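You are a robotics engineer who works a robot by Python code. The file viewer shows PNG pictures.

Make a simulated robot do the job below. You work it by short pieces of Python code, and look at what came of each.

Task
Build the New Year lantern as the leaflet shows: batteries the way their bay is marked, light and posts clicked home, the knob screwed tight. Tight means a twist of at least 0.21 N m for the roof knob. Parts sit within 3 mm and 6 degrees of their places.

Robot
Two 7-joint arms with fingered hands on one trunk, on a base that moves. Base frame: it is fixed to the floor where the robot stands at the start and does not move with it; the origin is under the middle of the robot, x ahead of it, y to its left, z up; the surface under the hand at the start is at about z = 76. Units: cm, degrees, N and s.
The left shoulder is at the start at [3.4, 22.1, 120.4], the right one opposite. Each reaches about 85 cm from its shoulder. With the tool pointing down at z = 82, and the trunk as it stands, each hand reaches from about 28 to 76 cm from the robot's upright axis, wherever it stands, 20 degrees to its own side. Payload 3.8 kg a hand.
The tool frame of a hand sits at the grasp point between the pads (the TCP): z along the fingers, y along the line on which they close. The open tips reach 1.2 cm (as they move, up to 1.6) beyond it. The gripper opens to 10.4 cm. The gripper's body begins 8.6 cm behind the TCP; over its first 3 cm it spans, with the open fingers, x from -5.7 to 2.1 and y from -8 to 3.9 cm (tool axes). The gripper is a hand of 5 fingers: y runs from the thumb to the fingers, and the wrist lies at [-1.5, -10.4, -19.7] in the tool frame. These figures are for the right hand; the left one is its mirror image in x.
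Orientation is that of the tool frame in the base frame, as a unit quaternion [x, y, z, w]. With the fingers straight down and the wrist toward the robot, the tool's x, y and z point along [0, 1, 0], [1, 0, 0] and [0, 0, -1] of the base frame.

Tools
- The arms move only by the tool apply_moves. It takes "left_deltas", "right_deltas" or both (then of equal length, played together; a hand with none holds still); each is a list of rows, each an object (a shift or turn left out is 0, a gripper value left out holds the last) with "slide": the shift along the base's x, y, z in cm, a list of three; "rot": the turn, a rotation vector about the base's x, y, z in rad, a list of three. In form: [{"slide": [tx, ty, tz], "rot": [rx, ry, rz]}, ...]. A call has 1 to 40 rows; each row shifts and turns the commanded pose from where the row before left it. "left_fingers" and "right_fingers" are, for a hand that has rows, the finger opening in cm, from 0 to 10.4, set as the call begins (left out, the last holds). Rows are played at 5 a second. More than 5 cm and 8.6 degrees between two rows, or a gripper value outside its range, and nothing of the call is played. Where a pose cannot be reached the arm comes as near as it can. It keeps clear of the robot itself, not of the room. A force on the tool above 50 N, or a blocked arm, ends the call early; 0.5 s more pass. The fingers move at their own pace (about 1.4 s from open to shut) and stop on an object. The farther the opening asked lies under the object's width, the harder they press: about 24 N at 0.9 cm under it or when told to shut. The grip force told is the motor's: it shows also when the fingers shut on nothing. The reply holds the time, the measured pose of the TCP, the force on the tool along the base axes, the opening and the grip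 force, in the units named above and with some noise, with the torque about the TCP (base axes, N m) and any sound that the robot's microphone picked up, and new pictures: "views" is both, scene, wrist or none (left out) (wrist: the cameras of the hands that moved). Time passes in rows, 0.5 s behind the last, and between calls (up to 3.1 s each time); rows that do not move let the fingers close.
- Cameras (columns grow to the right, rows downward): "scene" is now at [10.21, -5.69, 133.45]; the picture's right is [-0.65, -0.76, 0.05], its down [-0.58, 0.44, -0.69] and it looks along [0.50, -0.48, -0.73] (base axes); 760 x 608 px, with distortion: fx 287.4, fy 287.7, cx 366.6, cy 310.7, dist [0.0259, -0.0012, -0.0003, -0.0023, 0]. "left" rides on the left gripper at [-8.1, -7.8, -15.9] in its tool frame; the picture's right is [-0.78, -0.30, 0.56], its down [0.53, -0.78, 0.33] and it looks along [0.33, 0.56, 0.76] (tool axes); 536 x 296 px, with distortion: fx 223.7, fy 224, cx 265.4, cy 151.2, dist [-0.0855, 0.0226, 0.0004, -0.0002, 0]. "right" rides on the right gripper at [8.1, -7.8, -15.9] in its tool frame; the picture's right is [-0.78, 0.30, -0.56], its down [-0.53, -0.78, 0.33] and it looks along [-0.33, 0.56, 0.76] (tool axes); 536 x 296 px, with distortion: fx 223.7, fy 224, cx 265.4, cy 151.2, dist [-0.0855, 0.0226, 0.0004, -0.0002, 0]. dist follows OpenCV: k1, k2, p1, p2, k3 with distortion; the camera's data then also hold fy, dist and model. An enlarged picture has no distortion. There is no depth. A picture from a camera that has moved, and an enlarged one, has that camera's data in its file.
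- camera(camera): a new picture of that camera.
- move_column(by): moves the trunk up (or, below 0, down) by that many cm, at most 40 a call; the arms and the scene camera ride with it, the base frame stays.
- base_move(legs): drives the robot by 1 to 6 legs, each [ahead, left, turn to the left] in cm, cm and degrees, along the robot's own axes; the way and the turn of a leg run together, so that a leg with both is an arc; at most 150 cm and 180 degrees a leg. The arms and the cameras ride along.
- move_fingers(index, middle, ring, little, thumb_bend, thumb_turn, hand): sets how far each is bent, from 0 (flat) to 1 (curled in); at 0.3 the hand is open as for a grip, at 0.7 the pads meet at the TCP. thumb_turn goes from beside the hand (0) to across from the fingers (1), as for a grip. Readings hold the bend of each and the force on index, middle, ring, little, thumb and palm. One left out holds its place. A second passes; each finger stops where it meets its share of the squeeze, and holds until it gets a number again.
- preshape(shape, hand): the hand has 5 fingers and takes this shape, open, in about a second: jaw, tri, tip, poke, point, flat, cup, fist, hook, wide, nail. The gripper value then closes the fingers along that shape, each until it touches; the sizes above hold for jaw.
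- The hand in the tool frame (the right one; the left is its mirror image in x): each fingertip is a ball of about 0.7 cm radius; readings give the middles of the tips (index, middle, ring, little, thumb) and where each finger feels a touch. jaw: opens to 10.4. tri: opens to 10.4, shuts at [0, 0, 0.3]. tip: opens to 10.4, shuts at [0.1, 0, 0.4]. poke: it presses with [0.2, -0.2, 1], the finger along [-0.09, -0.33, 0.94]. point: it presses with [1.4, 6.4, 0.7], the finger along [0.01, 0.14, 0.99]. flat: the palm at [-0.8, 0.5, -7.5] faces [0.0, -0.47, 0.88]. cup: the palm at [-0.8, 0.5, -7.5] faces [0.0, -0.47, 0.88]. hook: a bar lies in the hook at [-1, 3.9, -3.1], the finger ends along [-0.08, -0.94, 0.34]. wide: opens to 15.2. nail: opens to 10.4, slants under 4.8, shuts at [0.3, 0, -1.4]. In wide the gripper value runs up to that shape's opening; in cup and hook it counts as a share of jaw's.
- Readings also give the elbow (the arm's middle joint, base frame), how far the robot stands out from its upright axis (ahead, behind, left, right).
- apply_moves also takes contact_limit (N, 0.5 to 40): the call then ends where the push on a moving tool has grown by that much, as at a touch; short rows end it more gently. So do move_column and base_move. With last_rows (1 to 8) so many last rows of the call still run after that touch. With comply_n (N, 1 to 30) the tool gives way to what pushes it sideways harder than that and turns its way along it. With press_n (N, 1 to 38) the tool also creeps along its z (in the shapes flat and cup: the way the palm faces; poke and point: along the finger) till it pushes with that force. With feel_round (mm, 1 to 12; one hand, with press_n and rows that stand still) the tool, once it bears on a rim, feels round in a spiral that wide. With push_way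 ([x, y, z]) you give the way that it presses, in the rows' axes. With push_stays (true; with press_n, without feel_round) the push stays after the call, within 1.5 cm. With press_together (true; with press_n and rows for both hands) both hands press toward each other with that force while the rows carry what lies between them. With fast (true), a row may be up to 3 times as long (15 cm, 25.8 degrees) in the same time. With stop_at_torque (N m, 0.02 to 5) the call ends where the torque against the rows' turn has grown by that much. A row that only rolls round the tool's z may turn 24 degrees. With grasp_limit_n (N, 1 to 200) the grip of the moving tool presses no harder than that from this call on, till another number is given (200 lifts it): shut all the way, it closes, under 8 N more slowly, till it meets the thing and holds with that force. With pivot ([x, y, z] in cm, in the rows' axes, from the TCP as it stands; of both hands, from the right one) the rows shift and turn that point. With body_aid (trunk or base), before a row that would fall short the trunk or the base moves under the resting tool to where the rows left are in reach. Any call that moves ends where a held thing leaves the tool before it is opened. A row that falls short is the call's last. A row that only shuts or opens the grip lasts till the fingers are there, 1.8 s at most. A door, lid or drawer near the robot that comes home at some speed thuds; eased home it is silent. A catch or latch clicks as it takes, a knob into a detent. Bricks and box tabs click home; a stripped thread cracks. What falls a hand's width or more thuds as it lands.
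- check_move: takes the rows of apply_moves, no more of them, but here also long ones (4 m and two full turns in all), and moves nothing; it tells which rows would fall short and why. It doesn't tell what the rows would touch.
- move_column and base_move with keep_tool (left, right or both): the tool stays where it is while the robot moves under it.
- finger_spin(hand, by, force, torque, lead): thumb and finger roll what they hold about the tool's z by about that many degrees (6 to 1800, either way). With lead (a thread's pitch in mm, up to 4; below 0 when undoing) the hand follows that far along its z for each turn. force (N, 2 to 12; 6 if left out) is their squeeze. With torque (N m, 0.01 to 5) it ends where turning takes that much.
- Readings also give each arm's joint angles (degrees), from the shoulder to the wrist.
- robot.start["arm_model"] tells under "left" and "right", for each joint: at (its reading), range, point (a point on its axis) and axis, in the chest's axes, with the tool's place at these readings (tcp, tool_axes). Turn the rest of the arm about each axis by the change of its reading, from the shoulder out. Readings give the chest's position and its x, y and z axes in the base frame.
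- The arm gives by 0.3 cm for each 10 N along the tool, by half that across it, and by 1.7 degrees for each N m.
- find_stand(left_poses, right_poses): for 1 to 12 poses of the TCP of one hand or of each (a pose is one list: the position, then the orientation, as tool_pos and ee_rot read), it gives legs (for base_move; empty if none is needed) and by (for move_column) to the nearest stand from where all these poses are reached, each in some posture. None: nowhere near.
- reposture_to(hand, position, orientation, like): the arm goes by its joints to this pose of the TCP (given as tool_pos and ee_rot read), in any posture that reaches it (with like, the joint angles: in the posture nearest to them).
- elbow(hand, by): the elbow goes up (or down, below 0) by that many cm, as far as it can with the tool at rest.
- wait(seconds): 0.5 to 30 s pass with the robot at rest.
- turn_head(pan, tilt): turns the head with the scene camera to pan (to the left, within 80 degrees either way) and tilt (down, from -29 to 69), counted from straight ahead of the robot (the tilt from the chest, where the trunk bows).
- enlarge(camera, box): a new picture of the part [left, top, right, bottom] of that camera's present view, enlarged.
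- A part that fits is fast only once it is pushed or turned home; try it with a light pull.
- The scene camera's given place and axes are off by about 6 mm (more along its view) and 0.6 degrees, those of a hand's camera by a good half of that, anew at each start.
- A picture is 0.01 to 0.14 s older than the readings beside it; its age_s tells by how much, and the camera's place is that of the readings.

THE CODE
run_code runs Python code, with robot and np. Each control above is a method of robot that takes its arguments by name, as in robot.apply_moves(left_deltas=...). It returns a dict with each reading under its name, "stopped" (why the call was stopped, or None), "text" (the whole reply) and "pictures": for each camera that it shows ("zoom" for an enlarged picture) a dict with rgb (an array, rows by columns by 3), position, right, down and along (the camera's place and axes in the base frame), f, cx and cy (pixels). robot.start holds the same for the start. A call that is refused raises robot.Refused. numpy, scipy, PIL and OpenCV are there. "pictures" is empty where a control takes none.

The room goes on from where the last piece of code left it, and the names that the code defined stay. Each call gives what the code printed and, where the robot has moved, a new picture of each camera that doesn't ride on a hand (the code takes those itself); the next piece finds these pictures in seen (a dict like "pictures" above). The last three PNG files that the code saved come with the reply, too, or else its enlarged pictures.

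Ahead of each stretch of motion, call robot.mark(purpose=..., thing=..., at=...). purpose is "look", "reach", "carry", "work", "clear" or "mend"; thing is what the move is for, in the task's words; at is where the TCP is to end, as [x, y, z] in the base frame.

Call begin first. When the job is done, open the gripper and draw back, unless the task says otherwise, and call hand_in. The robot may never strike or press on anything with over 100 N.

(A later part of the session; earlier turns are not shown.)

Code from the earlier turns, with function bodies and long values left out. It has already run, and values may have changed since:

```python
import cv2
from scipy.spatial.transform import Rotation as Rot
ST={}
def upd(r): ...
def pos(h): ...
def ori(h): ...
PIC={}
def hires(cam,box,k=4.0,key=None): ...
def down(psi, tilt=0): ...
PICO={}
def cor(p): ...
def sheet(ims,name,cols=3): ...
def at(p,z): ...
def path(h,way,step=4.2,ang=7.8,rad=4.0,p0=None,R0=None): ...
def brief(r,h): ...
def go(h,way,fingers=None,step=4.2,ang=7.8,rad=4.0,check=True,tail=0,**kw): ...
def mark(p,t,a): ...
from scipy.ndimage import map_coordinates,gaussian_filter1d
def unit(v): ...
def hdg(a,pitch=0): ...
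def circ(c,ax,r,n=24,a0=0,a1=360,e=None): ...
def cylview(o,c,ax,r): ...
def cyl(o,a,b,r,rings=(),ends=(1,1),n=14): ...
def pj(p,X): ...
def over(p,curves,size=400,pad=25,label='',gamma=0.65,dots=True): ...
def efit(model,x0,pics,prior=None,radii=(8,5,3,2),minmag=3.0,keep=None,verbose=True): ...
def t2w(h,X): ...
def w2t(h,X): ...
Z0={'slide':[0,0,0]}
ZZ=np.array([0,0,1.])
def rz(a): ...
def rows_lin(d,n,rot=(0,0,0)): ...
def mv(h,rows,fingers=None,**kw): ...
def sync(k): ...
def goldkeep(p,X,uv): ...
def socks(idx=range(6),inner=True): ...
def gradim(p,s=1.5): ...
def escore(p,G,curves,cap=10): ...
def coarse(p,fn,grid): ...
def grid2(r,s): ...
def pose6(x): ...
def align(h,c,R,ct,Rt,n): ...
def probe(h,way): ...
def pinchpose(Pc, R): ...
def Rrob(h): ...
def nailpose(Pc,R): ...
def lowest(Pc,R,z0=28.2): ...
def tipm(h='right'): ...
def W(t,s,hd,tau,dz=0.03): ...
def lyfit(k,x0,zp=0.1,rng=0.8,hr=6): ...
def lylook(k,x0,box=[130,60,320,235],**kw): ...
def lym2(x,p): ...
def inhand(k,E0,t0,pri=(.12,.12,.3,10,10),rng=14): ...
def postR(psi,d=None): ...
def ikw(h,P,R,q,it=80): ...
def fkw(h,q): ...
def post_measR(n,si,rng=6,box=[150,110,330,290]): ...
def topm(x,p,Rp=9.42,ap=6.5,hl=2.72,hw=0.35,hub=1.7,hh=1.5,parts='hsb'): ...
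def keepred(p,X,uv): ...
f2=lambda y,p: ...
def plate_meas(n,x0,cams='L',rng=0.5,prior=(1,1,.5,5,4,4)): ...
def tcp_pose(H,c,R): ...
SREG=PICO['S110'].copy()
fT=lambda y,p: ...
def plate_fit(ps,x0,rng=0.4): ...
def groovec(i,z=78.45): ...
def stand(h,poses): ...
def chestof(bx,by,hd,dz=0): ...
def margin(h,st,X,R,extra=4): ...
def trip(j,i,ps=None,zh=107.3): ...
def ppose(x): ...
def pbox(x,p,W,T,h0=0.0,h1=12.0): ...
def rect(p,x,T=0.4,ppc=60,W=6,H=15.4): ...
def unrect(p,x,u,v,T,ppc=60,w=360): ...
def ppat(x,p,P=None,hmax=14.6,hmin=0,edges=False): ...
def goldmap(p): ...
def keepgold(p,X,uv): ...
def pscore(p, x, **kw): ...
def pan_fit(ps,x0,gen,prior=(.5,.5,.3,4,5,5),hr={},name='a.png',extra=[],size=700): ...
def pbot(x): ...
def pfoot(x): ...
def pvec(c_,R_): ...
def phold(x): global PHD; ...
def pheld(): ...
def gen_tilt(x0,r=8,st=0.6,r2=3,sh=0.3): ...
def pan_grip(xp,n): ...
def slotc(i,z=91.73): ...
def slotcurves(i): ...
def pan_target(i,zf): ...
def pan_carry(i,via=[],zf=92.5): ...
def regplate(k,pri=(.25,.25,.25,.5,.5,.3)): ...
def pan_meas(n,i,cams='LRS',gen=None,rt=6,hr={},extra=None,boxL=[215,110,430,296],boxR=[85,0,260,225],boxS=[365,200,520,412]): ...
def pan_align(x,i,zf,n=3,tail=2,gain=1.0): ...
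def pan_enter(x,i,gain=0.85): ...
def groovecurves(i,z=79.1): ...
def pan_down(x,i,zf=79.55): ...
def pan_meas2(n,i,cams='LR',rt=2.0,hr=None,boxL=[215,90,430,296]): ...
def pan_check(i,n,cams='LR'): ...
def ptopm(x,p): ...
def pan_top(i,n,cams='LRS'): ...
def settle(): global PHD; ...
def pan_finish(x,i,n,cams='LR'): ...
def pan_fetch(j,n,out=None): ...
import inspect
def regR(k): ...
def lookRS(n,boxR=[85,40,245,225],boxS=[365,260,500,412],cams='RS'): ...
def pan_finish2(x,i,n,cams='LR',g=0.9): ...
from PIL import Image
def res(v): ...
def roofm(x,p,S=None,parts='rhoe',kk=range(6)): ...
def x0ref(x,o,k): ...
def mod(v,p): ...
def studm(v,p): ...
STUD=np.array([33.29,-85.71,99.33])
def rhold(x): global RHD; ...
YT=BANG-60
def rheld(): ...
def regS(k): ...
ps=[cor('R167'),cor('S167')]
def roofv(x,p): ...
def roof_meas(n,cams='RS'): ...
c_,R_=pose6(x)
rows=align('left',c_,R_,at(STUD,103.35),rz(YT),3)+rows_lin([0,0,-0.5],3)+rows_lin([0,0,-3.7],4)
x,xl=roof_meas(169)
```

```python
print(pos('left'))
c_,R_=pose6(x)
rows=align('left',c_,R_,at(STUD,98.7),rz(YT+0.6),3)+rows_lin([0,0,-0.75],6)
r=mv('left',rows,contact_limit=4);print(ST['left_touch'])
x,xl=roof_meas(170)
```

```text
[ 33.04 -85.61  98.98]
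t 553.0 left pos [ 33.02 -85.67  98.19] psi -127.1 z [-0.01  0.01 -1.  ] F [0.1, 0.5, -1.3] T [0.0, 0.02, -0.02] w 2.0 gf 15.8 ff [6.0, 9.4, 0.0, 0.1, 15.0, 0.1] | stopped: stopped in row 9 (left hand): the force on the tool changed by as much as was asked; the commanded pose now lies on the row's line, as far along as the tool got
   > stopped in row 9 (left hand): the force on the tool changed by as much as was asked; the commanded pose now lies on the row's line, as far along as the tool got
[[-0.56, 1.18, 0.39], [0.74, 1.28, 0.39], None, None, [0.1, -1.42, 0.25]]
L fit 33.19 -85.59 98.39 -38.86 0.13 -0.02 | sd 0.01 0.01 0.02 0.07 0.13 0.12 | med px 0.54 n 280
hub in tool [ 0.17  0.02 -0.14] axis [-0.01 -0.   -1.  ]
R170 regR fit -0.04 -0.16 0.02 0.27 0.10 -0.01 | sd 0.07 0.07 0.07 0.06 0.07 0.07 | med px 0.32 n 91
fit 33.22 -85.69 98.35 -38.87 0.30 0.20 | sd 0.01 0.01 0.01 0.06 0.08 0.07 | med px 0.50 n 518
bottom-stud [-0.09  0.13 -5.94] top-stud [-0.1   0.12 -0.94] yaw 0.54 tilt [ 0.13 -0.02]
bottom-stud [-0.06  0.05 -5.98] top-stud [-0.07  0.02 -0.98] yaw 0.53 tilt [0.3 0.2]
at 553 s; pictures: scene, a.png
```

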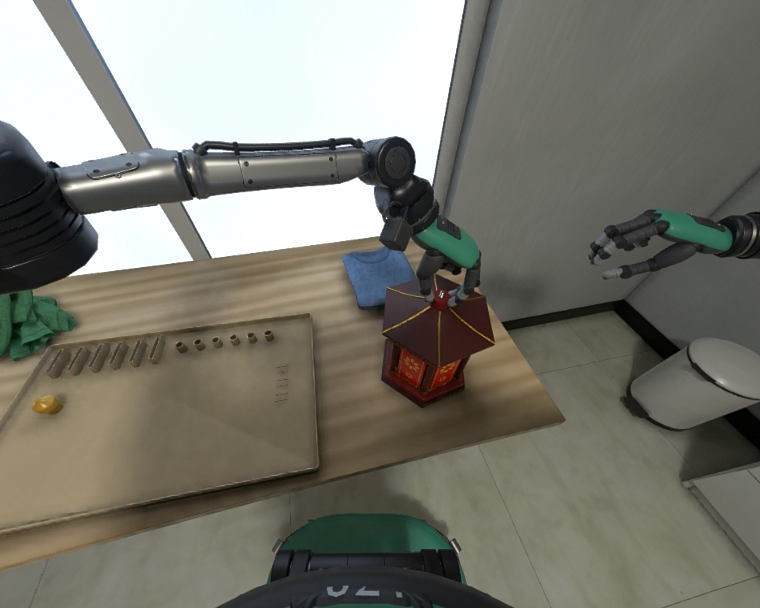

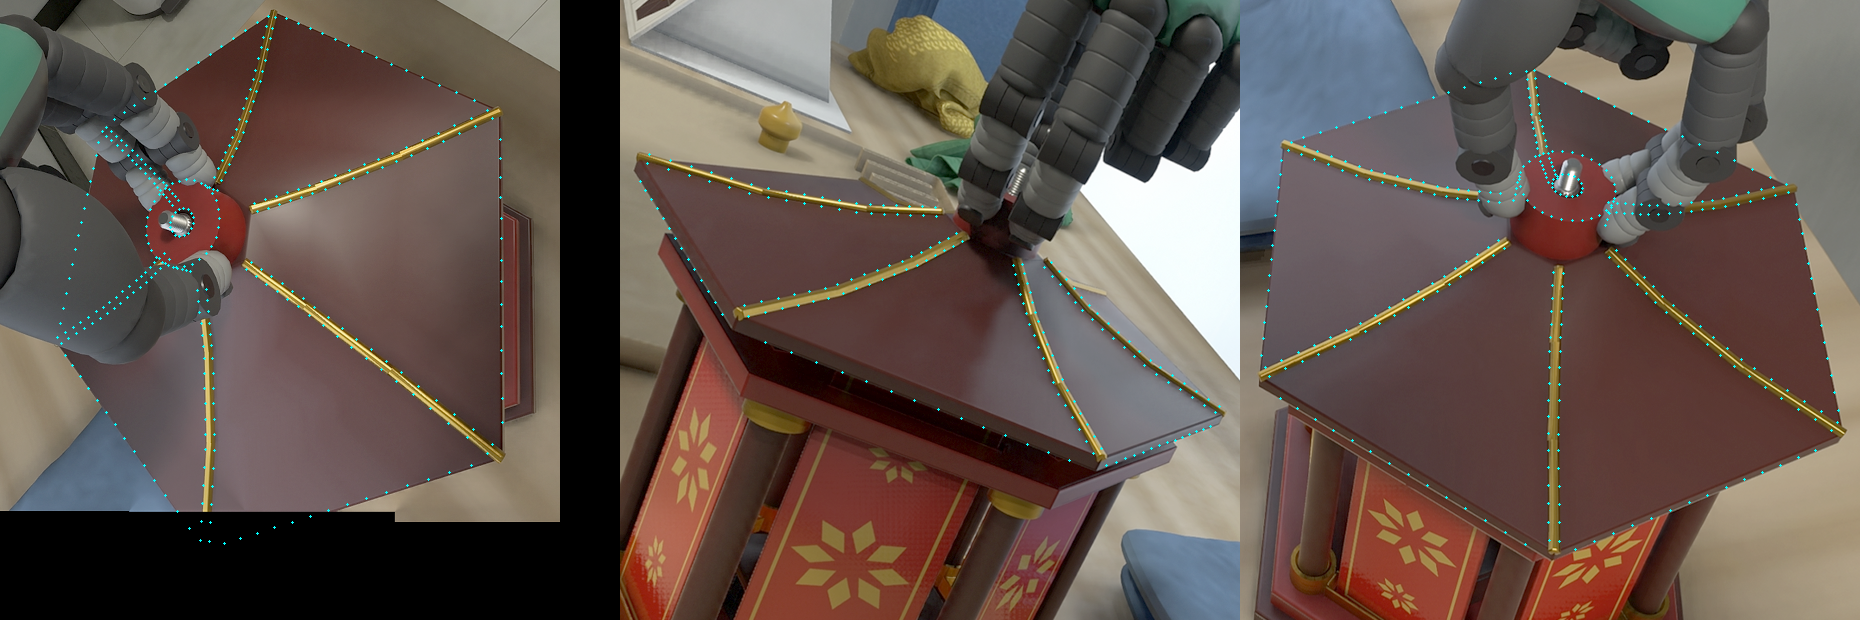

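```python
KN=np.array([63.73,-19.32,76.38])
def crop(p,X,half_cm,size=520,gamma=0.7,upright=True):
    p=cor(p) if isinstance(p,str) else p
    c=pj(p,np.array([X]))[0];u=pj(p,np.array([X+[0,0,1.]]))[0]-c
    s=size/2/(half_cm*p['f']/((X-p['position'])@p['along']));a=np.degrees(np.arctan2(u[0],-u[1])) if upright else 0
    M=cv2.getRotationMatrix2D((float(c[0]),float(c[1])),float(a),float(s));M[:,2]+=size/2-c
    o=cv2.warpAffine(p['rgb'],M,(size,size),flags=cv2.INTER_CUBIC);return Image.fromarray((255*(o/255.)**gamma).astype(np.uint8))
sheet([crop(k,KN+[0,0,2.1],3) for k in ['R170','S162','L154w','L148']],'a.png',4)
print([k for k in PIC if k[0]!='R'][:60])
```

```text
['s1a', 's1b', 's1c', 's1d', 'r0a', 'r0b', 'r0c', 'r0d', 'r0e', 'S1', 'S2', 'L2', 'S3', 'L3', 'C0', 'L4', 'S4', 'L5', 'L6', 'L7', 'S7', 'L8', 'S8', 'L9', 'S9', 'L10', 'L11', 'L12', 'S12', 'L13', 'S13', 'L14', 'S14', 'L15', 'S15', 'L16', 'S16', 'L17', 'L18', 'L19', 'L20', 'L21', 'S21', 'S24', 'L29', 'L30', 'L31', 'S31', 'L32', 'S32', 'L34', 'S34', 'L35', 'L36', 'S36', 'L37', 'S37', 'L38', 'S38', 'L39']
at 553 s; pictures: none, as the robot has not moved
```

```python
import os
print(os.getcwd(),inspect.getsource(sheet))
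sheet([crop(k,KN+[0,0,2.1],3,440) for k in ['R170','S162','L154w','L148']],'k.png',4)
print([(f,os.path.getmtime(f),os.path.getsize(f)) for f in ['a.png','k.png']])
```

```text
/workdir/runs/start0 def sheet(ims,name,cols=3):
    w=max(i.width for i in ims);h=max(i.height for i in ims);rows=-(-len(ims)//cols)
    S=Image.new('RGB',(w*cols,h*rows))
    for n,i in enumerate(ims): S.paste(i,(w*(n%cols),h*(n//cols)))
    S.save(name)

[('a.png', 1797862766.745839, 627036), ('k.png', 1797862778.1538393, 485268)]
at 553 s; pictures: k.png
```

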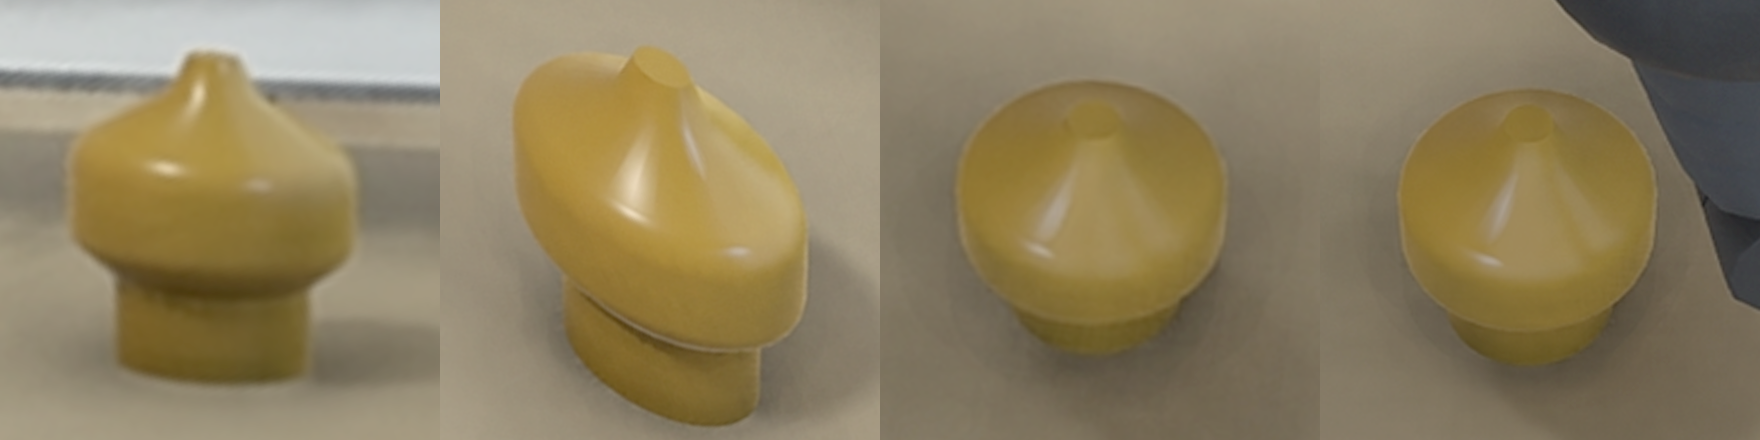

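```python
KS=np.array([1.1,1.62,0.3,1.15,1.75,3.0,4.28]) # neck r, band r, top r, neck h, band lo, band hi, top h
def knobm(x,p,S=None,parts='nbtfu'):
    S=KS if S is None else S;c_=np.array(x[:3]);R_=Rot.from_rotvec(np.radians([x[3],x[4],0]));ax=R_.apply(ZZ);o=p['position'];P=lambda h:c_+ax*h;out=[]
    el=np.degrees(np.arcsin(unit(o-c_)@ax))
    e1,e2,al=cylview(o,c_,ax,S[1])
    if 'n' in parts:
        hv=min(S[3],S[4]-np.sqrt(S[1]**2-S[0]**2)*np.tan(np.radians(abs(el)))*0.9)
        if hv>0.2: out+=cyl(o,P(0),P(hv),S[0],ends=(0,0),n=5)
        out.append(circ(P(0),ax,S[0],14,-60,60,(e1,e2)))
    if 'b' in parts: out+=cyl(o,P(S[4]),P(S[5]),S[1],ends=(0,0),n=7)
    if 'f' in parts and el>35: out.append(circ(P(S[4]),ax,S[1],18,-75,75,(e1,e2)))
    if 'u' in parts and el>42: out+=[circ(P(S[5]),ax,S[1],8,100,150,(e1,e2)),circ(P(S[5]),ax,S[1],8,210,260,(e1,e2))]
    if 't' in parts: out.append(circ(P(S[6]),ax,S[2],10,100,260,(e1,e2)) if el<35 else circ(P(S[6]),ax,S[2],14,0,335,(e1,e2)))
    return out
ks=['R170','S162','L154w','L148'];ps=[cor(k) for k in ks]
for j,p in enumerate(ps): p['j']=j
x0=[]
for p in ps:
    G=gradim(p);x0.append(max([np.r_[KN+[g[0],g[1],0],0,0] for g in grid2(0.7,0.05)],key=lambda y:escore(p,G,knobm(y,p)))[:2])
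print(np.round(x0,2))
def mod(v,p): return knobm(np.r_[v[7+2*p['j']:9+2*p['j']],76.38,0,0],p,v[:7])
v=efit(mod,np.r_[KS,np.ravel(x0)],ps,prior=[.2]*3+[.02,.2,.2,.2]+[.4]*8,radii=(6,4,3,2),minmag=1.5)
KS=v[:7].copy()
sheet([over(p,mod(v,p),440,pad=15) for p in ps],'k.png',4)
```

```text
[[ 63.78 -19.07]
 [ 63.83 -19.27]
 [ 63.58 -19.27]
 [ 63.58 -19.37]]
fit 1.09 1.59 0.29 1.15 1.74 2.82 4.30 63.82 -19.06 63.78 -19.32 63.55 -19.28 63.60 -19.38 | sd 0.02 0.01 0.02 0.02 0.04 0.06 0.03 0.07 0.11 0.03 0.02 0.03 0.02 0.02 0.02 | med px 0.25 n 269
at 553 s; pictures: k.png
```

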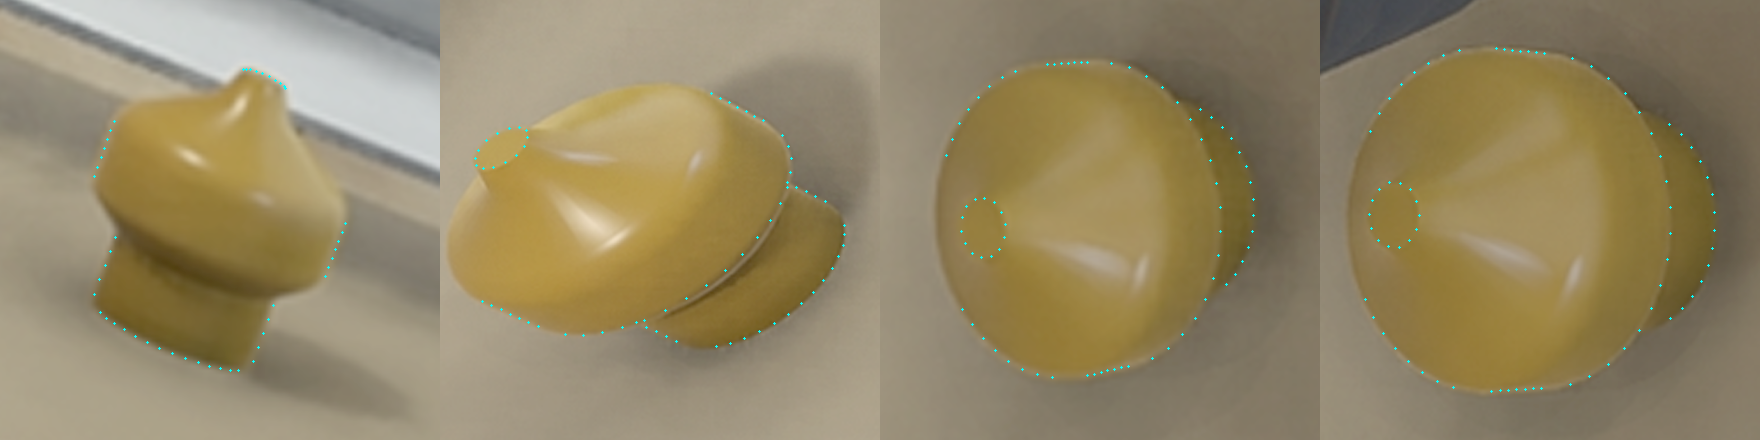

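```python
KN=np.array([63.6,-19.33,76.38]);PSK=30
p=pos('left');G=at(KN,84.0)
way=[(p+[0,0,5],None),(np.array([47,-62,101.]),down(-70)),(np.array([60,-33,92.]),down(5)),(at(G,85.5),down(PSK)),(G,None)]
print(probe('left',way+[(at(G,79),None),(at(G,86),None),(np.array([50,-55,103.]),down(10)),(at(STUD,104),down(-10)),(at(STUD,101),down(-10)),(at(STUD,101),down(-75)),(at(STUD,101),down(-140))]))
rows=[Z0,Z0]+path('left',way,4.2,7.8,2.5);print(len(rows))
t=robot.check_move(left_deltas=rows)['text'].split('\n')[0];print(t)
if 'every row' in t:
    mark('reach','knob',at(KN,79))
    r=mv('left',rows,fingers=4.8)
    r=upd(robot.preshape(shape='tip',hand='left'));brief(r,'left');print(ST['left_fingertips'],ST['left_joint angles'])
    hires('left',[200,110,400,296],5,'L171');sync('L171');pL=cor('L171');G_=gradim(pL)
    xk=max([np.r_[KN+[g[0],g[1],0],0,0] for g in grid2(0.7,0.05)],key=lambda y:escore(pL,G_,knobm(y,pL)))
    xk=efit(knobm,xk,[pL],prior=(.5,.5,.12,.1,.1),radii=(5,3,2),minmag=1.5);print('knob foot in tool',w2t('left',xk[:3]))
    ps=lookRS(171,[75,0,260,225],[370,225,530,412],'RS')
    xr=efit(roofv,x,ps,prior=(1,1,.5,3,2,2),radii=(5,3,2));print('roof yaw',xr[3]-YT)
    sheet([over(pL,knobm(xk,pL),620,pad=200)]+[over(p_,roofv(xr,p_),620) for p_ in ps],'k.png',3)
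```

```text
(0, 0.0, '')
26
every row is in reach
t 559.7 left pos [ 63.62 -19.32  83.96] psi 29.9 z [ 0.  0. -1.] F [-0.3, 0.0, -0.4] T [0.02, -0.03, 0.02] w 4.7 gf 0.1 ff [0.0, 0.1, 0.1, 0.0, 0.1, 0.1] | stopped: None
t 560.6 left pos [ 63.62 -19.28  83.98] psi 29.9 z [ 0.01  0.   -1.  ] F [0.2, -0.4, -0.2] T [-0.02, -0.01, 0.01] w 9.54 gf 0.1 ff [0.0, 0.1, 0.0, 0.0, 0.0, 0.0] | stopped: None
[[-0.18, 5.55, 0.34], [0.89, -0.33, -4.24], [2.52, -0.69, -5.55], [3.66, -0.79, -6.22], [0.03, -5.88, 0.25]] [107.8, 102.6, -128.8, 104.3, 38.4, -57.0, 87.6]
fit 63.51 -19.39 76.44 -0.01 0.00 | sd 0.01 0.04 0.07 0.10 0.10 | med px 0.26 n 76
knob foot in tool [ 0.02 -0.15  7.54]
R171 regR fit -0.03 -0.16 0.03 0.27 0.09 -0.02 | sd 0.07 0.07 0.07 0.06 0.07 0.07 | med px 0.36 n 94
fit 33.22 -85.68 98.33 -38.49 0.06 0.09 | sd 0.01 0.01 0.01 0.05 0.07 0.06 | med px 0.41 n 533
roof yaw 0.9066275160419934
at 583 s; pictures: scene, k.png
```

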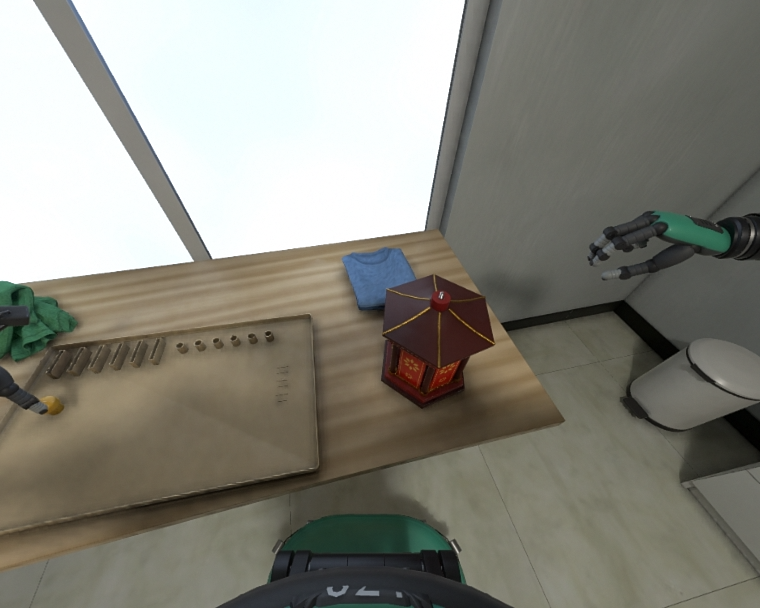

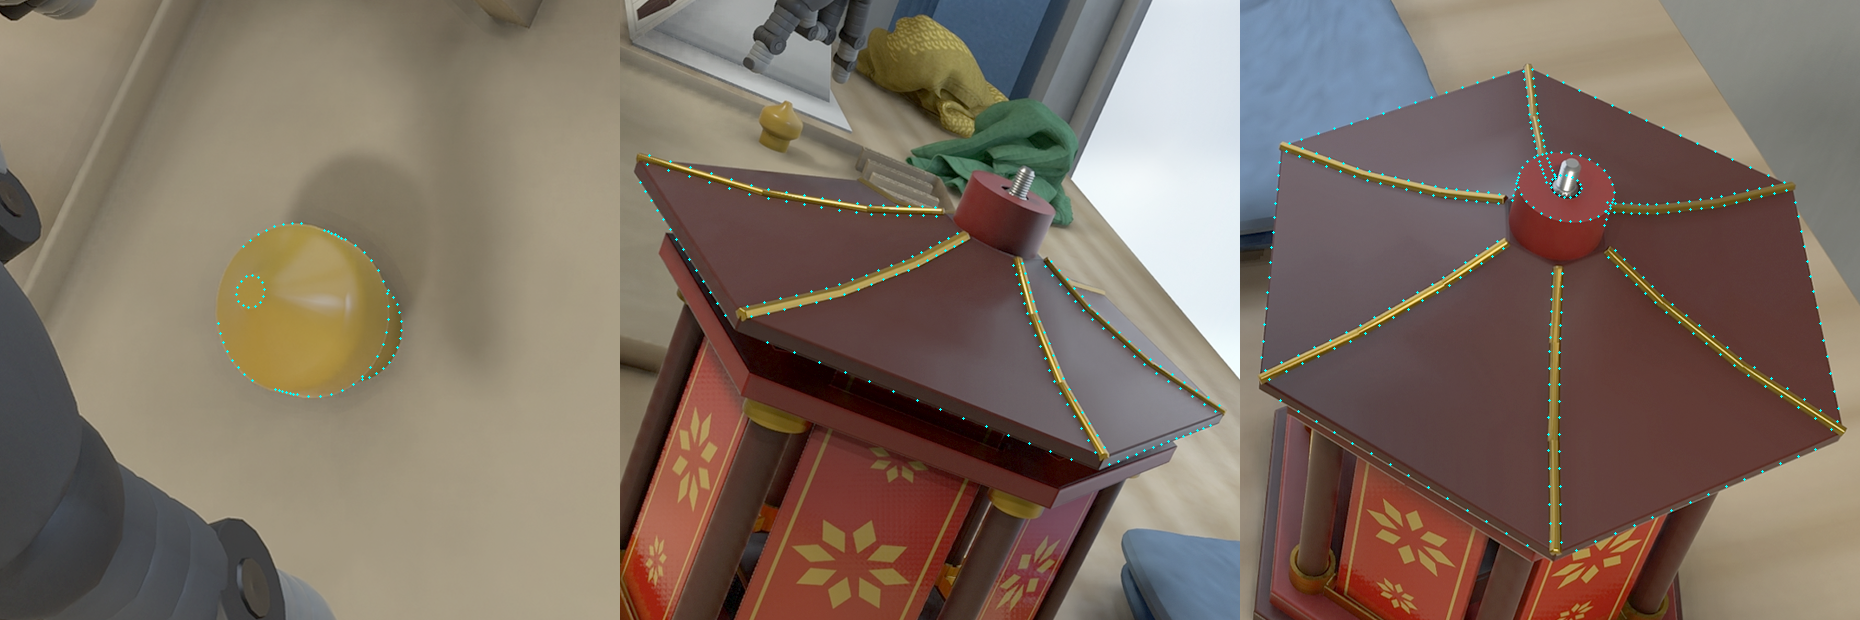

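```python
t=w2t('left',xk[:3]);d=ori('left').apply([t[0]+0.05,t[1]+0.03,t[2]-2.65])
r=mv('left',rows_lin(d*[.7,.7,.45],2)+rows_lin(d*[.3,.3,.55],4),fingers=4.4,contact_limit=2.5);print(ST['left_fingertips'])
def knob_L(n,x0,rng=0.5,prior=(.5,.5,.12,.1,.1),parts='nbtfu',dzs=(0,)):
    hires('left',[200,110,400,296],5,'L%s'%n);sync('L%s'%n);pL=cor('L%s'%n);G_=gradim(pL);f=lambda y,p:knobm(y,p,parts=parts)
    y=max([x0+np.r_[g,dz,0,0] for g in grid2(rng,0.05) for dz in dzs],key=lambda y:escore(pL,G_,f(y,pL)))
    y=efit(f,y,[pL],prior=prior,radii=(5,3,2),minmag=1.5);print('knob foot in tool',w2t('left',y[:3]));return y,pL
xk,pL=knob_L(172,xk)
sheet([over(pL,knobm(xk,pL),800,pad=130)],'k.png',1)
```

```text
t 587.5 left pos [ 63.42 -19.43  79.14] psi 29.9 z [ 0.01  0.   -1.  ] F [0.0, -0.4, -0.6] T [0.0, 0.01, -0.02] w 4.32 gf 0.0 ff [0.0, 0.1, 0.0, 0.0, 0.0, 0.0] | stopped: None
[[0.0, 2.91, 0.34], [0.92, -0.35, -4.7], [2.52, -0.69, -5.55], [3.66, -0.79, -6.22], [-0.07, -2.95, 0.32]]
fit 63.60 -19.35 76.58 -0.02 0.00 | sd 0.01 0.04 0.06 0.10 0.10 | med px 0.45 n 76
knob foot in tool [-0.08  0.06  2.56]
at 588 s; pictures: scene, k.png
```

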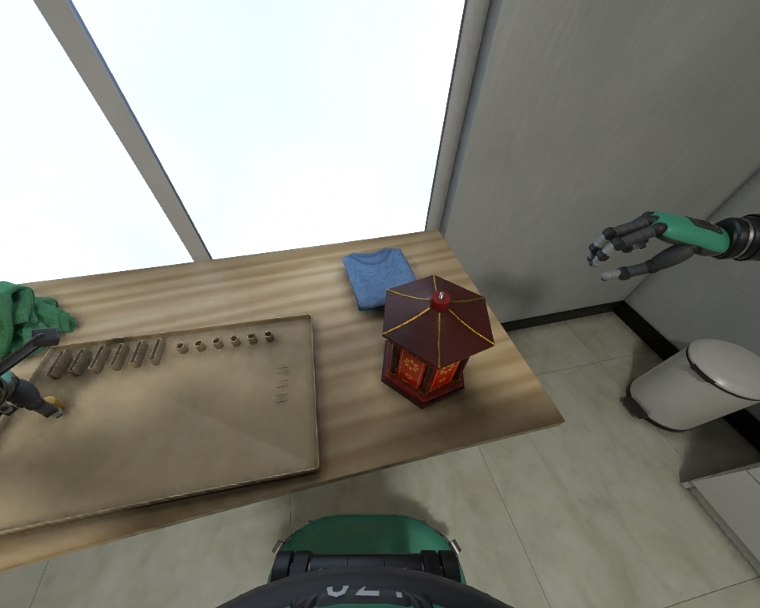

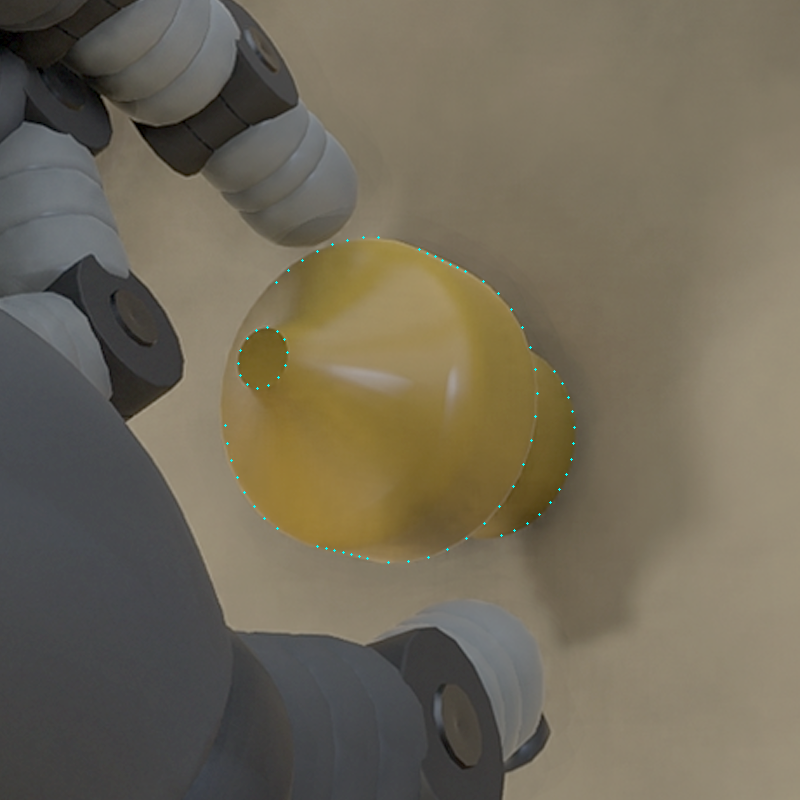

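```python
r=mv('left',[Z0]*4,fingers=1.8,grasp_limit_n=10);print(ST['left_touch'],ST['left_fingertips'])
xk,pL=knob_L(173,xk,prior=(.5,.5,.08,3,3))
def khold(y):
    global KHD
    KHD=(w2t('left',y[:3]),ori('left').inv().apply(Rot.from_rotvec(np.radians([y[3],y[4],0])).apply(ZZ)));print('foot in tool',KHD[0],'axis',np.round(KHD[1],3))
khold(xk)
sheet([over(pL,knobm(xk,pL),800,pad=130)],'k.png',1)
```

```text
t 589.0 left pos [ 63.43 -19.44  79.11] psi 29.9 z [ 0.01  0.   -1.  ] F [-0.7, -0.5, 0.0] T [-0.01, 0.03, 0.01] w 2.77 gf 10.1 ff [8.3, 0.1, 0.0, 0.0, 8.1, 0.0] | stopped: None
[[-0.07, 1.58, 0.38], None, None, None, [0.04, -1.5, 0.3]] [[-0.06, 2.04, 0.38], [0.72, -0.39, -5.62], [2.45, -0.68, -6.34], [3.57, -0.69, -6.88], [-0.03, -1.96, 0.25]]
fit 63.56 -19.37 76.62 -0.08 0.34 | sd 0.02 0.03 0.05 0.41 0.41 | med px 0.30 n 71
knob foot in tool [-0.05  0.01  2.49]
foot in tool [-0.05  0.01  2.49] axis [ 0.    0.01 -1.  ]
at 589 s; pictures: scene, k.png
```

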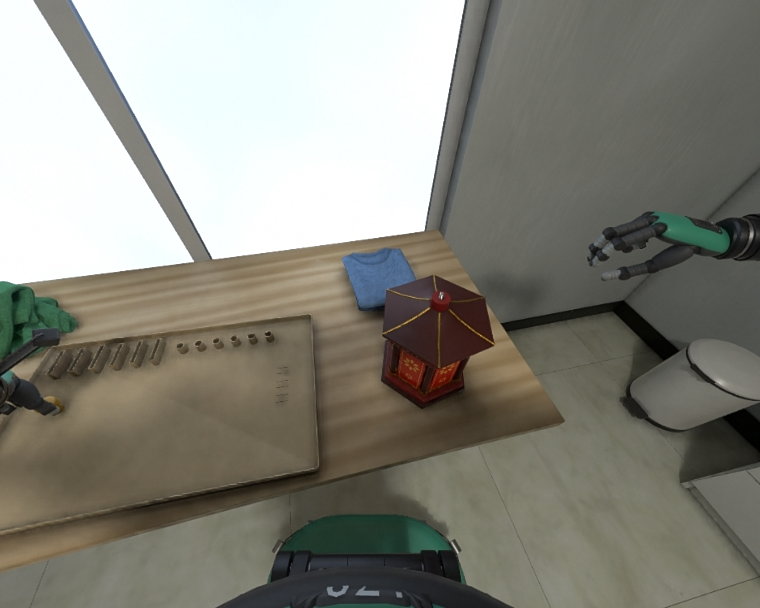

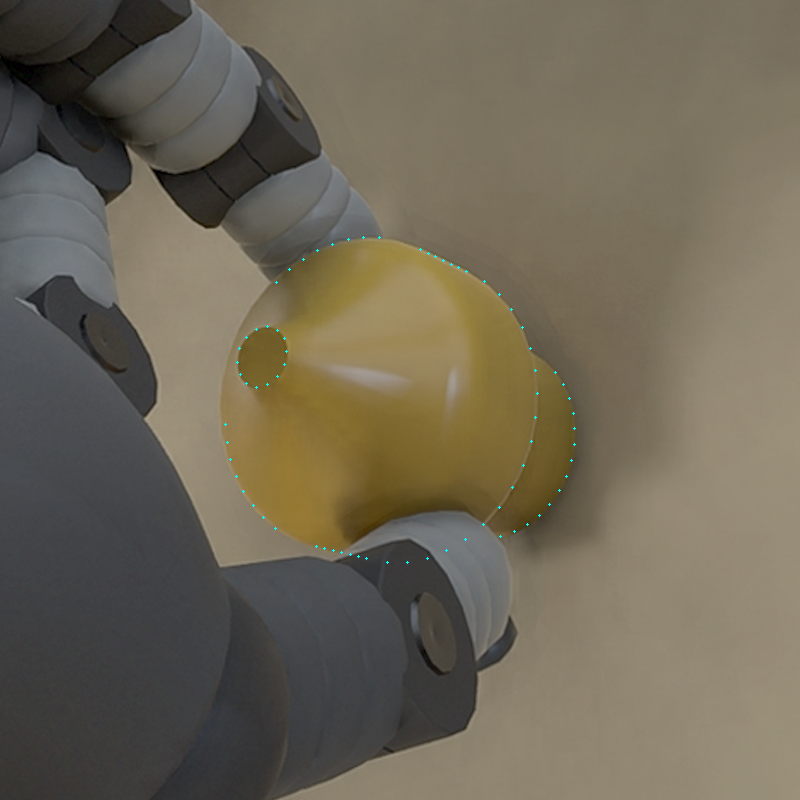

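```python
XROOF=xr.copy();PS0=-12
Rt=down(PS0);Pt=at(STUD,100.0)-Rt.apply(KHD[0]);p=pos('left')
way=[(p+[0,0,6],None),(np.array([54,-52,103.5]),down(14)),(at(Pt,104.5),Rt),(Pt,None)]
mark('carry','knob',at(Pt,101.7))
r=go('left',way,step=3.8,ang=7,rad=4,tail=1);print(ST['left_touch'],ST['left_joint angles'])
def kheld():
    a=ori('left').apply(KHD[1]);return np.r_[t2w('left',KHD[0]),np.degrees(np.cross(ZZ,a))[:2]]
def regroof(k):
    PICO[k]=np.zeros(6);p=cor(k);o=p['position'];curves=roofm(XROOF,p,parts='re')
    g=coarse(p,lambda g:[c-[g[0],g[1],0] for c in curves],grid2(0.6,0.05));x0=np.r_[0,0,0,g,0]
    def mod(x,p_):
        R=Rot.from_rotvec(np.radians(x[:3])).inv();return [o+R.apply(c-o-x[3:]) for c in curves]
    print(k,end=' regroof ');PICO[k]=efit(mod,x0,[p],prior=(.25,.25,.25,.5,.5,.3),radii=(5,3,2));sync(k)
def tipm(p):
    return cyl(p['position'],at(STUD,98.45),at(STUD,99.2),0.3,ends=(0,0),n=5)
def knob_meas(n,cams='LRS',zs=(-.2,-.1,0,.1,.2),size=560):
    ps=[]
    if 'L' in cams: hires('left',[150,40,480,296],4.5,'L%s'%n);regroof('L%s'%n);ps.append(cor('L%s'%n))
    ps+=lookRS(n,[75,0,260,225],[370,225,530,412],cams)
    x0=kheld();Gs=[gradim(p) for p in ps]
    y=max([x0+np.r_[g,dz,0,0] for g in grid2(0.4,0.08) for dz in zs],key=lambda y:sum(escore(p,G,knobm(y,p)) for p,G in zip(ps,Gs)))
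    y=efit(knobm,y,ps,prior=(.5,.5,.5,4,4),radii=(5,3,2),minmag=1.5)
    sheet([over(p,knobm(y,p)+tipm(p),size,pad=30) for p in ps],'k.png',len(ps))
    print('foot-stud',np.round(y[:3]-STUD,2),'tilt',np.round(y[3:],1))
    if 'L' in cams: khold(y)
    return y
if not r['stopped']: xk=knob_meas(174)
```

```text
t 594.5 left pos [ 33.29 -85.81 102.48] psi -11.9 z [-0. -0. -1.] F [0.0, 0.8, -0.1] T [0.02, 0.01, 0.0] w 2.74 gf 10.1 ff [8.0, 0.0, 0.0, 0.1, 8.0, 0.0] | stopped: None
[[-0.03, 1.69, 0.32], None, None, None, [0.04, -1.49, 0.34]] [103.7, -1.8, -94.4, 89.0, 64.1, -98.3, 109.3]
L174 regroof fit -0.11 0.04 -0.01 0.05 -0.05 -0.00 | sd 0.12 0.12 0.06 0.06 0.06 0.03 | med px 0.32 n 238
R174 regR fit -0.05 -0.14 0.04 0.31 0.10 -0.02 | sd 0.07 0.07 0.07 0.06 0.06 0.07 | med px 0.29 n 92
fit 33.36 -85.96 99.94 -0.23 0.73 | sd 0.02 0.02 0.01 0.36 0.35 | med px 0.61 n 194
foot-stud [ 0.07 -0.25  0.61] tilt [-0.2  0.7]
foot in tool [-0.08  0.03  2.54] axis [ 0.    0.01 -1.  ]
at 594 s; pictures: scene, k.png
```

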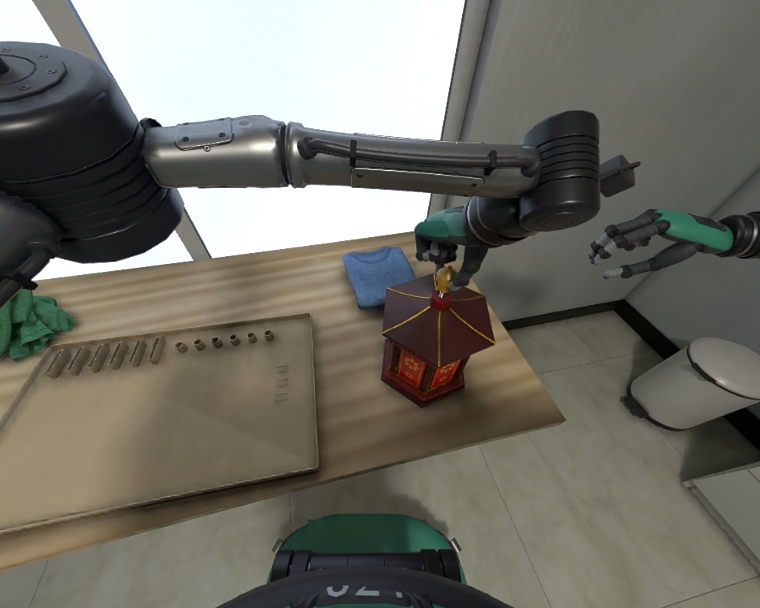

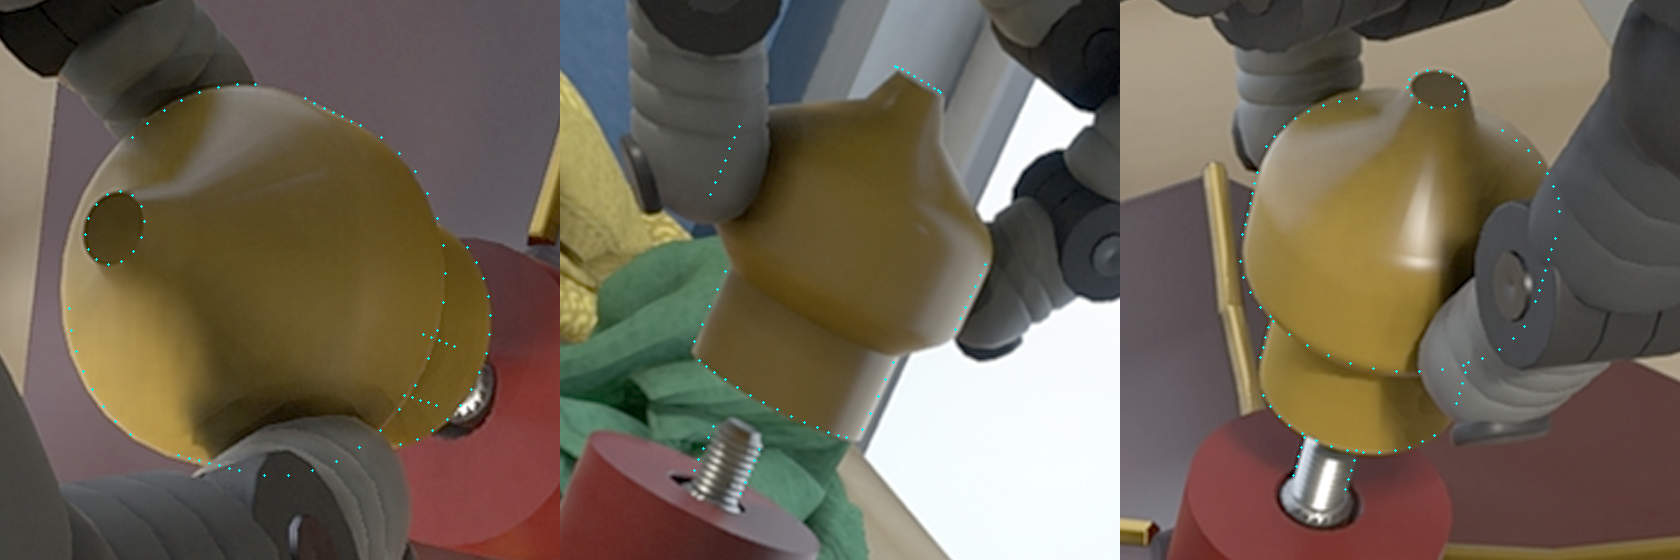

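```python
def tipv(v,p,z1=99.15):
    return cyl(p['position'],np.r_[v[:2],98.5],np.r_[v[:2],z1],v[2],ends=(0,0),n=8)
for n in(171,174):
    ps=[cor('R%d'%n),cor('S%d'%n)]
    v=efit(tipv,[STUD[0],STUD[1],0.29],ps,prior=(.2,.2,.03),radii=(4,3,2))
ps=[cor('R174'),cor('S174')]
y=efit(lambda y,p:knobm(y,p,parts='nbtf'),xk,ps,prior=(.5,.5,.5,4,4),radii=(4,3,2),minmag=1.5)
print(y[:2]-v[:2],xk[:2]-v[:2])
sheet([over(p,tipv(v,p)+knobm(y,p),750,pad=20) for p in ps],'k.png',2)
# thread pitch from the ridges
p=cor('R171');zz=np.arange(98.3,99.4,0.005);e1=unit(at(p['position']-STUD,0));e2=np.cross(ZZ,e1)
g=p['rgb'].astype(float).mean(2);prof=0
for a in(-25,-10,5,20):
    uv=pj(p,np.array([np.r_[v[:2],z]+0.28*(np.cos(np.radians(a))*e1+np.sin(np.radians(a))*e2) for z in zz]));prof=prof+map_coordinates(g,[uv[:,1],uv[:,0]],order=3)
pf=prof-gaussian_filter1d(prof,15);P_=np.arange(0.07,0.2,0.002);A=[abs((pf*np.hanning(len(zz))*np.exp(2j*np.pi*zz/q)).sum()) for q in P_];print('pitch',P_[np.argmax(A)])
```

```text
fit 33.30 -85.72 0.29 | sd 0.01 0.02 0.01 | med px 0.25 n 32
fit 33.29 -85.73 0.30 | sd 0.01 0.02 0.01 | med px 0.25 n 32
fit 33.38 -85.98 99.91 0.23 0.54 | sd 0.02 0.02 0.01 0.47 0.51 | med px 0.49 n 105
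[ 0.09 -0.26] [ 0.07 -0.23]
pitch 0.10000000000000003
at 594 s; pictures: k.png
```

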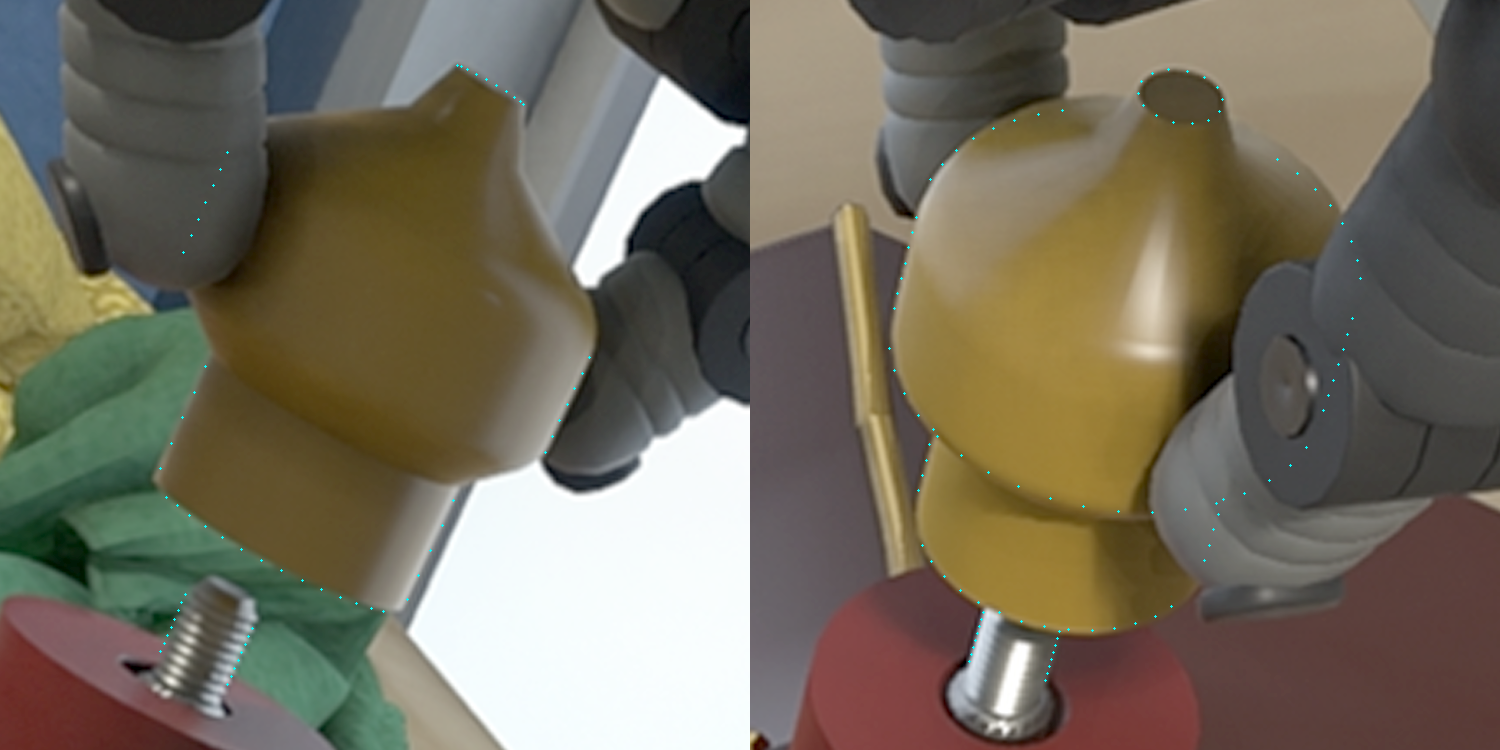

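```python
STUD=np.array([33.295,-85.72,99.33])
def knob_align(y,z,n=2,g=1.0):
    a=Rot.from_rotvec(np.radians([y[3],y[4],0]))
    return align('left',y[:3],a,np.r_[y[:2]+(STUD[:2]-y[:2])*g,z],Rot.identity(),n)
r=mv('left',knob_align(xk,99.55,2,0.95)+[Z0],contact_limit=2)
xk=knob_meas(175)
```

```text
t 595.3 left pos [ 33.24 -85.55 102.08] psi -11.8 z [ 0.01  0.   -1.  ] F [-0.2, -0.3, -0.1] T [-0.01, 0.02, 0.02] w 2.74 gf 10.4 ff [8.0, 0.0, 0.0, 0.0, 8.0, 0.0] | stopped: None
L175 regroof fit -0.13 0.11 0.02 0.21 0.00 -0.00 | sd 0.12 0.12 0.06 0.05 0.05 0.03 | med px 0.33 n 232
R175 regR fit -0.04 -0.16 0.03 0.27 0.10 -0.01 | sd 0.07 0.07 0.07 0.06 0.07 0.07 | med px 0.29 n 91
fit 33.37 -85.63 99.53 -0.24 0.03 | sd 0.02 0.02 0.01 0.34 0.34 | med px 0.54 n 194
foot-stud [0.07 0.09 0.2 ] tilt [-0.2  0. ]
foot in tool [-0.07  0.04  2.54] axis [ 0.    0.01 -1.  ]
at 595 s; pictures: scene, k.png
```

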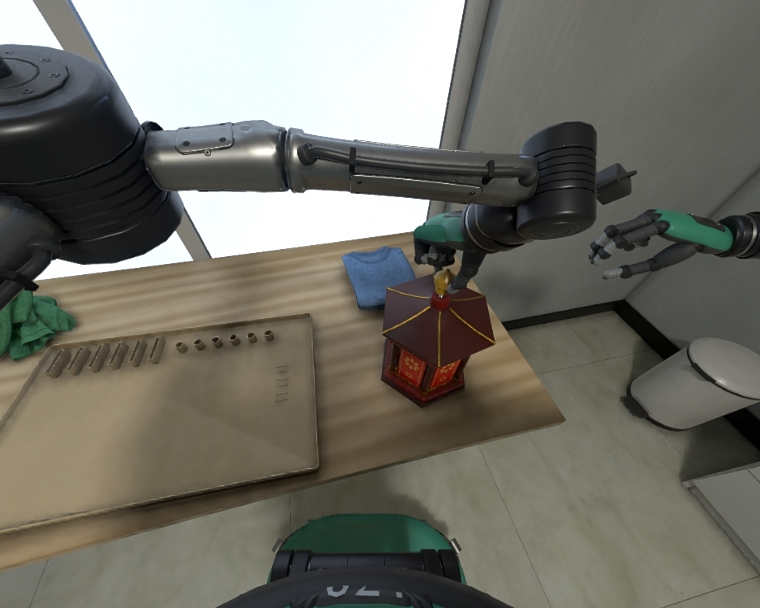

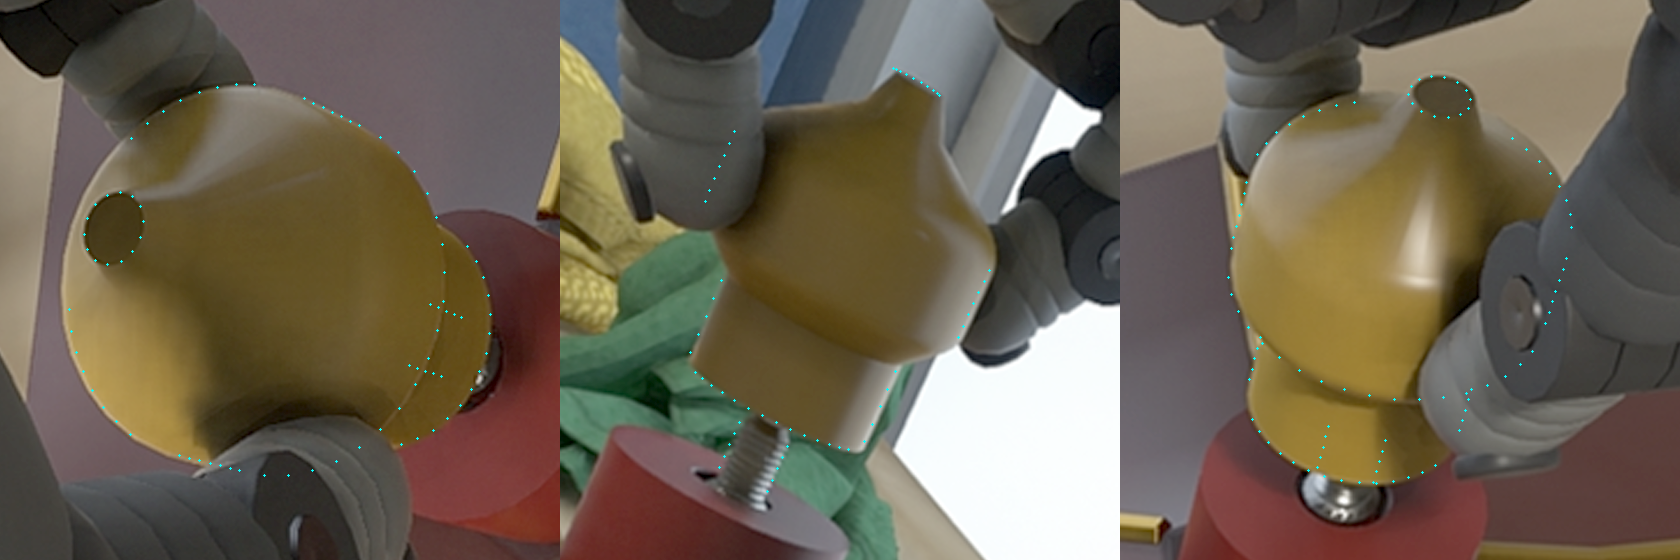

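```python
r=mv('left',rows_lin([-0.07,-0.06,-0.1],1)+rows_lin([0,0,-0.9],9),contact_limit=2.5)
xk=knob_meas(176)
```

```text
t 598.0 left pos [ 33.06 -85.52 101.32] psi -11.8 z [ 0.01  0.   -1.  ] F [0.3, 0.4, 0.4] T [0.02, 0.02, 0.0] w 2.74 gf 10.1 ff [8.3, 0.1, 0.0, 0.1, 8.3, 0.0] | stopped: stopped in row 10 (left hand): the force on the tool changed by as much as was asked; the commanded pose now lies on the row's line, as far along as the tool got
   > stopped in row 10 (left hand): the force on the tool changed by as much as was asked; the commanded pose now lies on the row's line, as far along as the tool got
L176 regroof fit -0.10 0.10 0.10 0.22 -0.12 0.07 | sd 0.12 0.12 0.06 0.05 0.05 0.03 | med px 0.37 n 225
R176 regR fit -0.03 -0.15 0.03 0.28 0.09 -0.02 | sd 0.07 0.07 0.07 0.06 0.07 0.07 | med px 0.42 n 94
fit 33.28 -85.69 98.73 -0.30 0.34 | sd 0.01 0.02 0.01 0.32 0.33 | med px 0.48 n 194
foot-stud [-0.01  0.03 -0.6 ] tilt [-0.3  0.3]
foot in tool [-0.06  0.02  2.53] axis [ 0.    0.01 -1.  ]
at 598 s; pictures: scene, k.png
```

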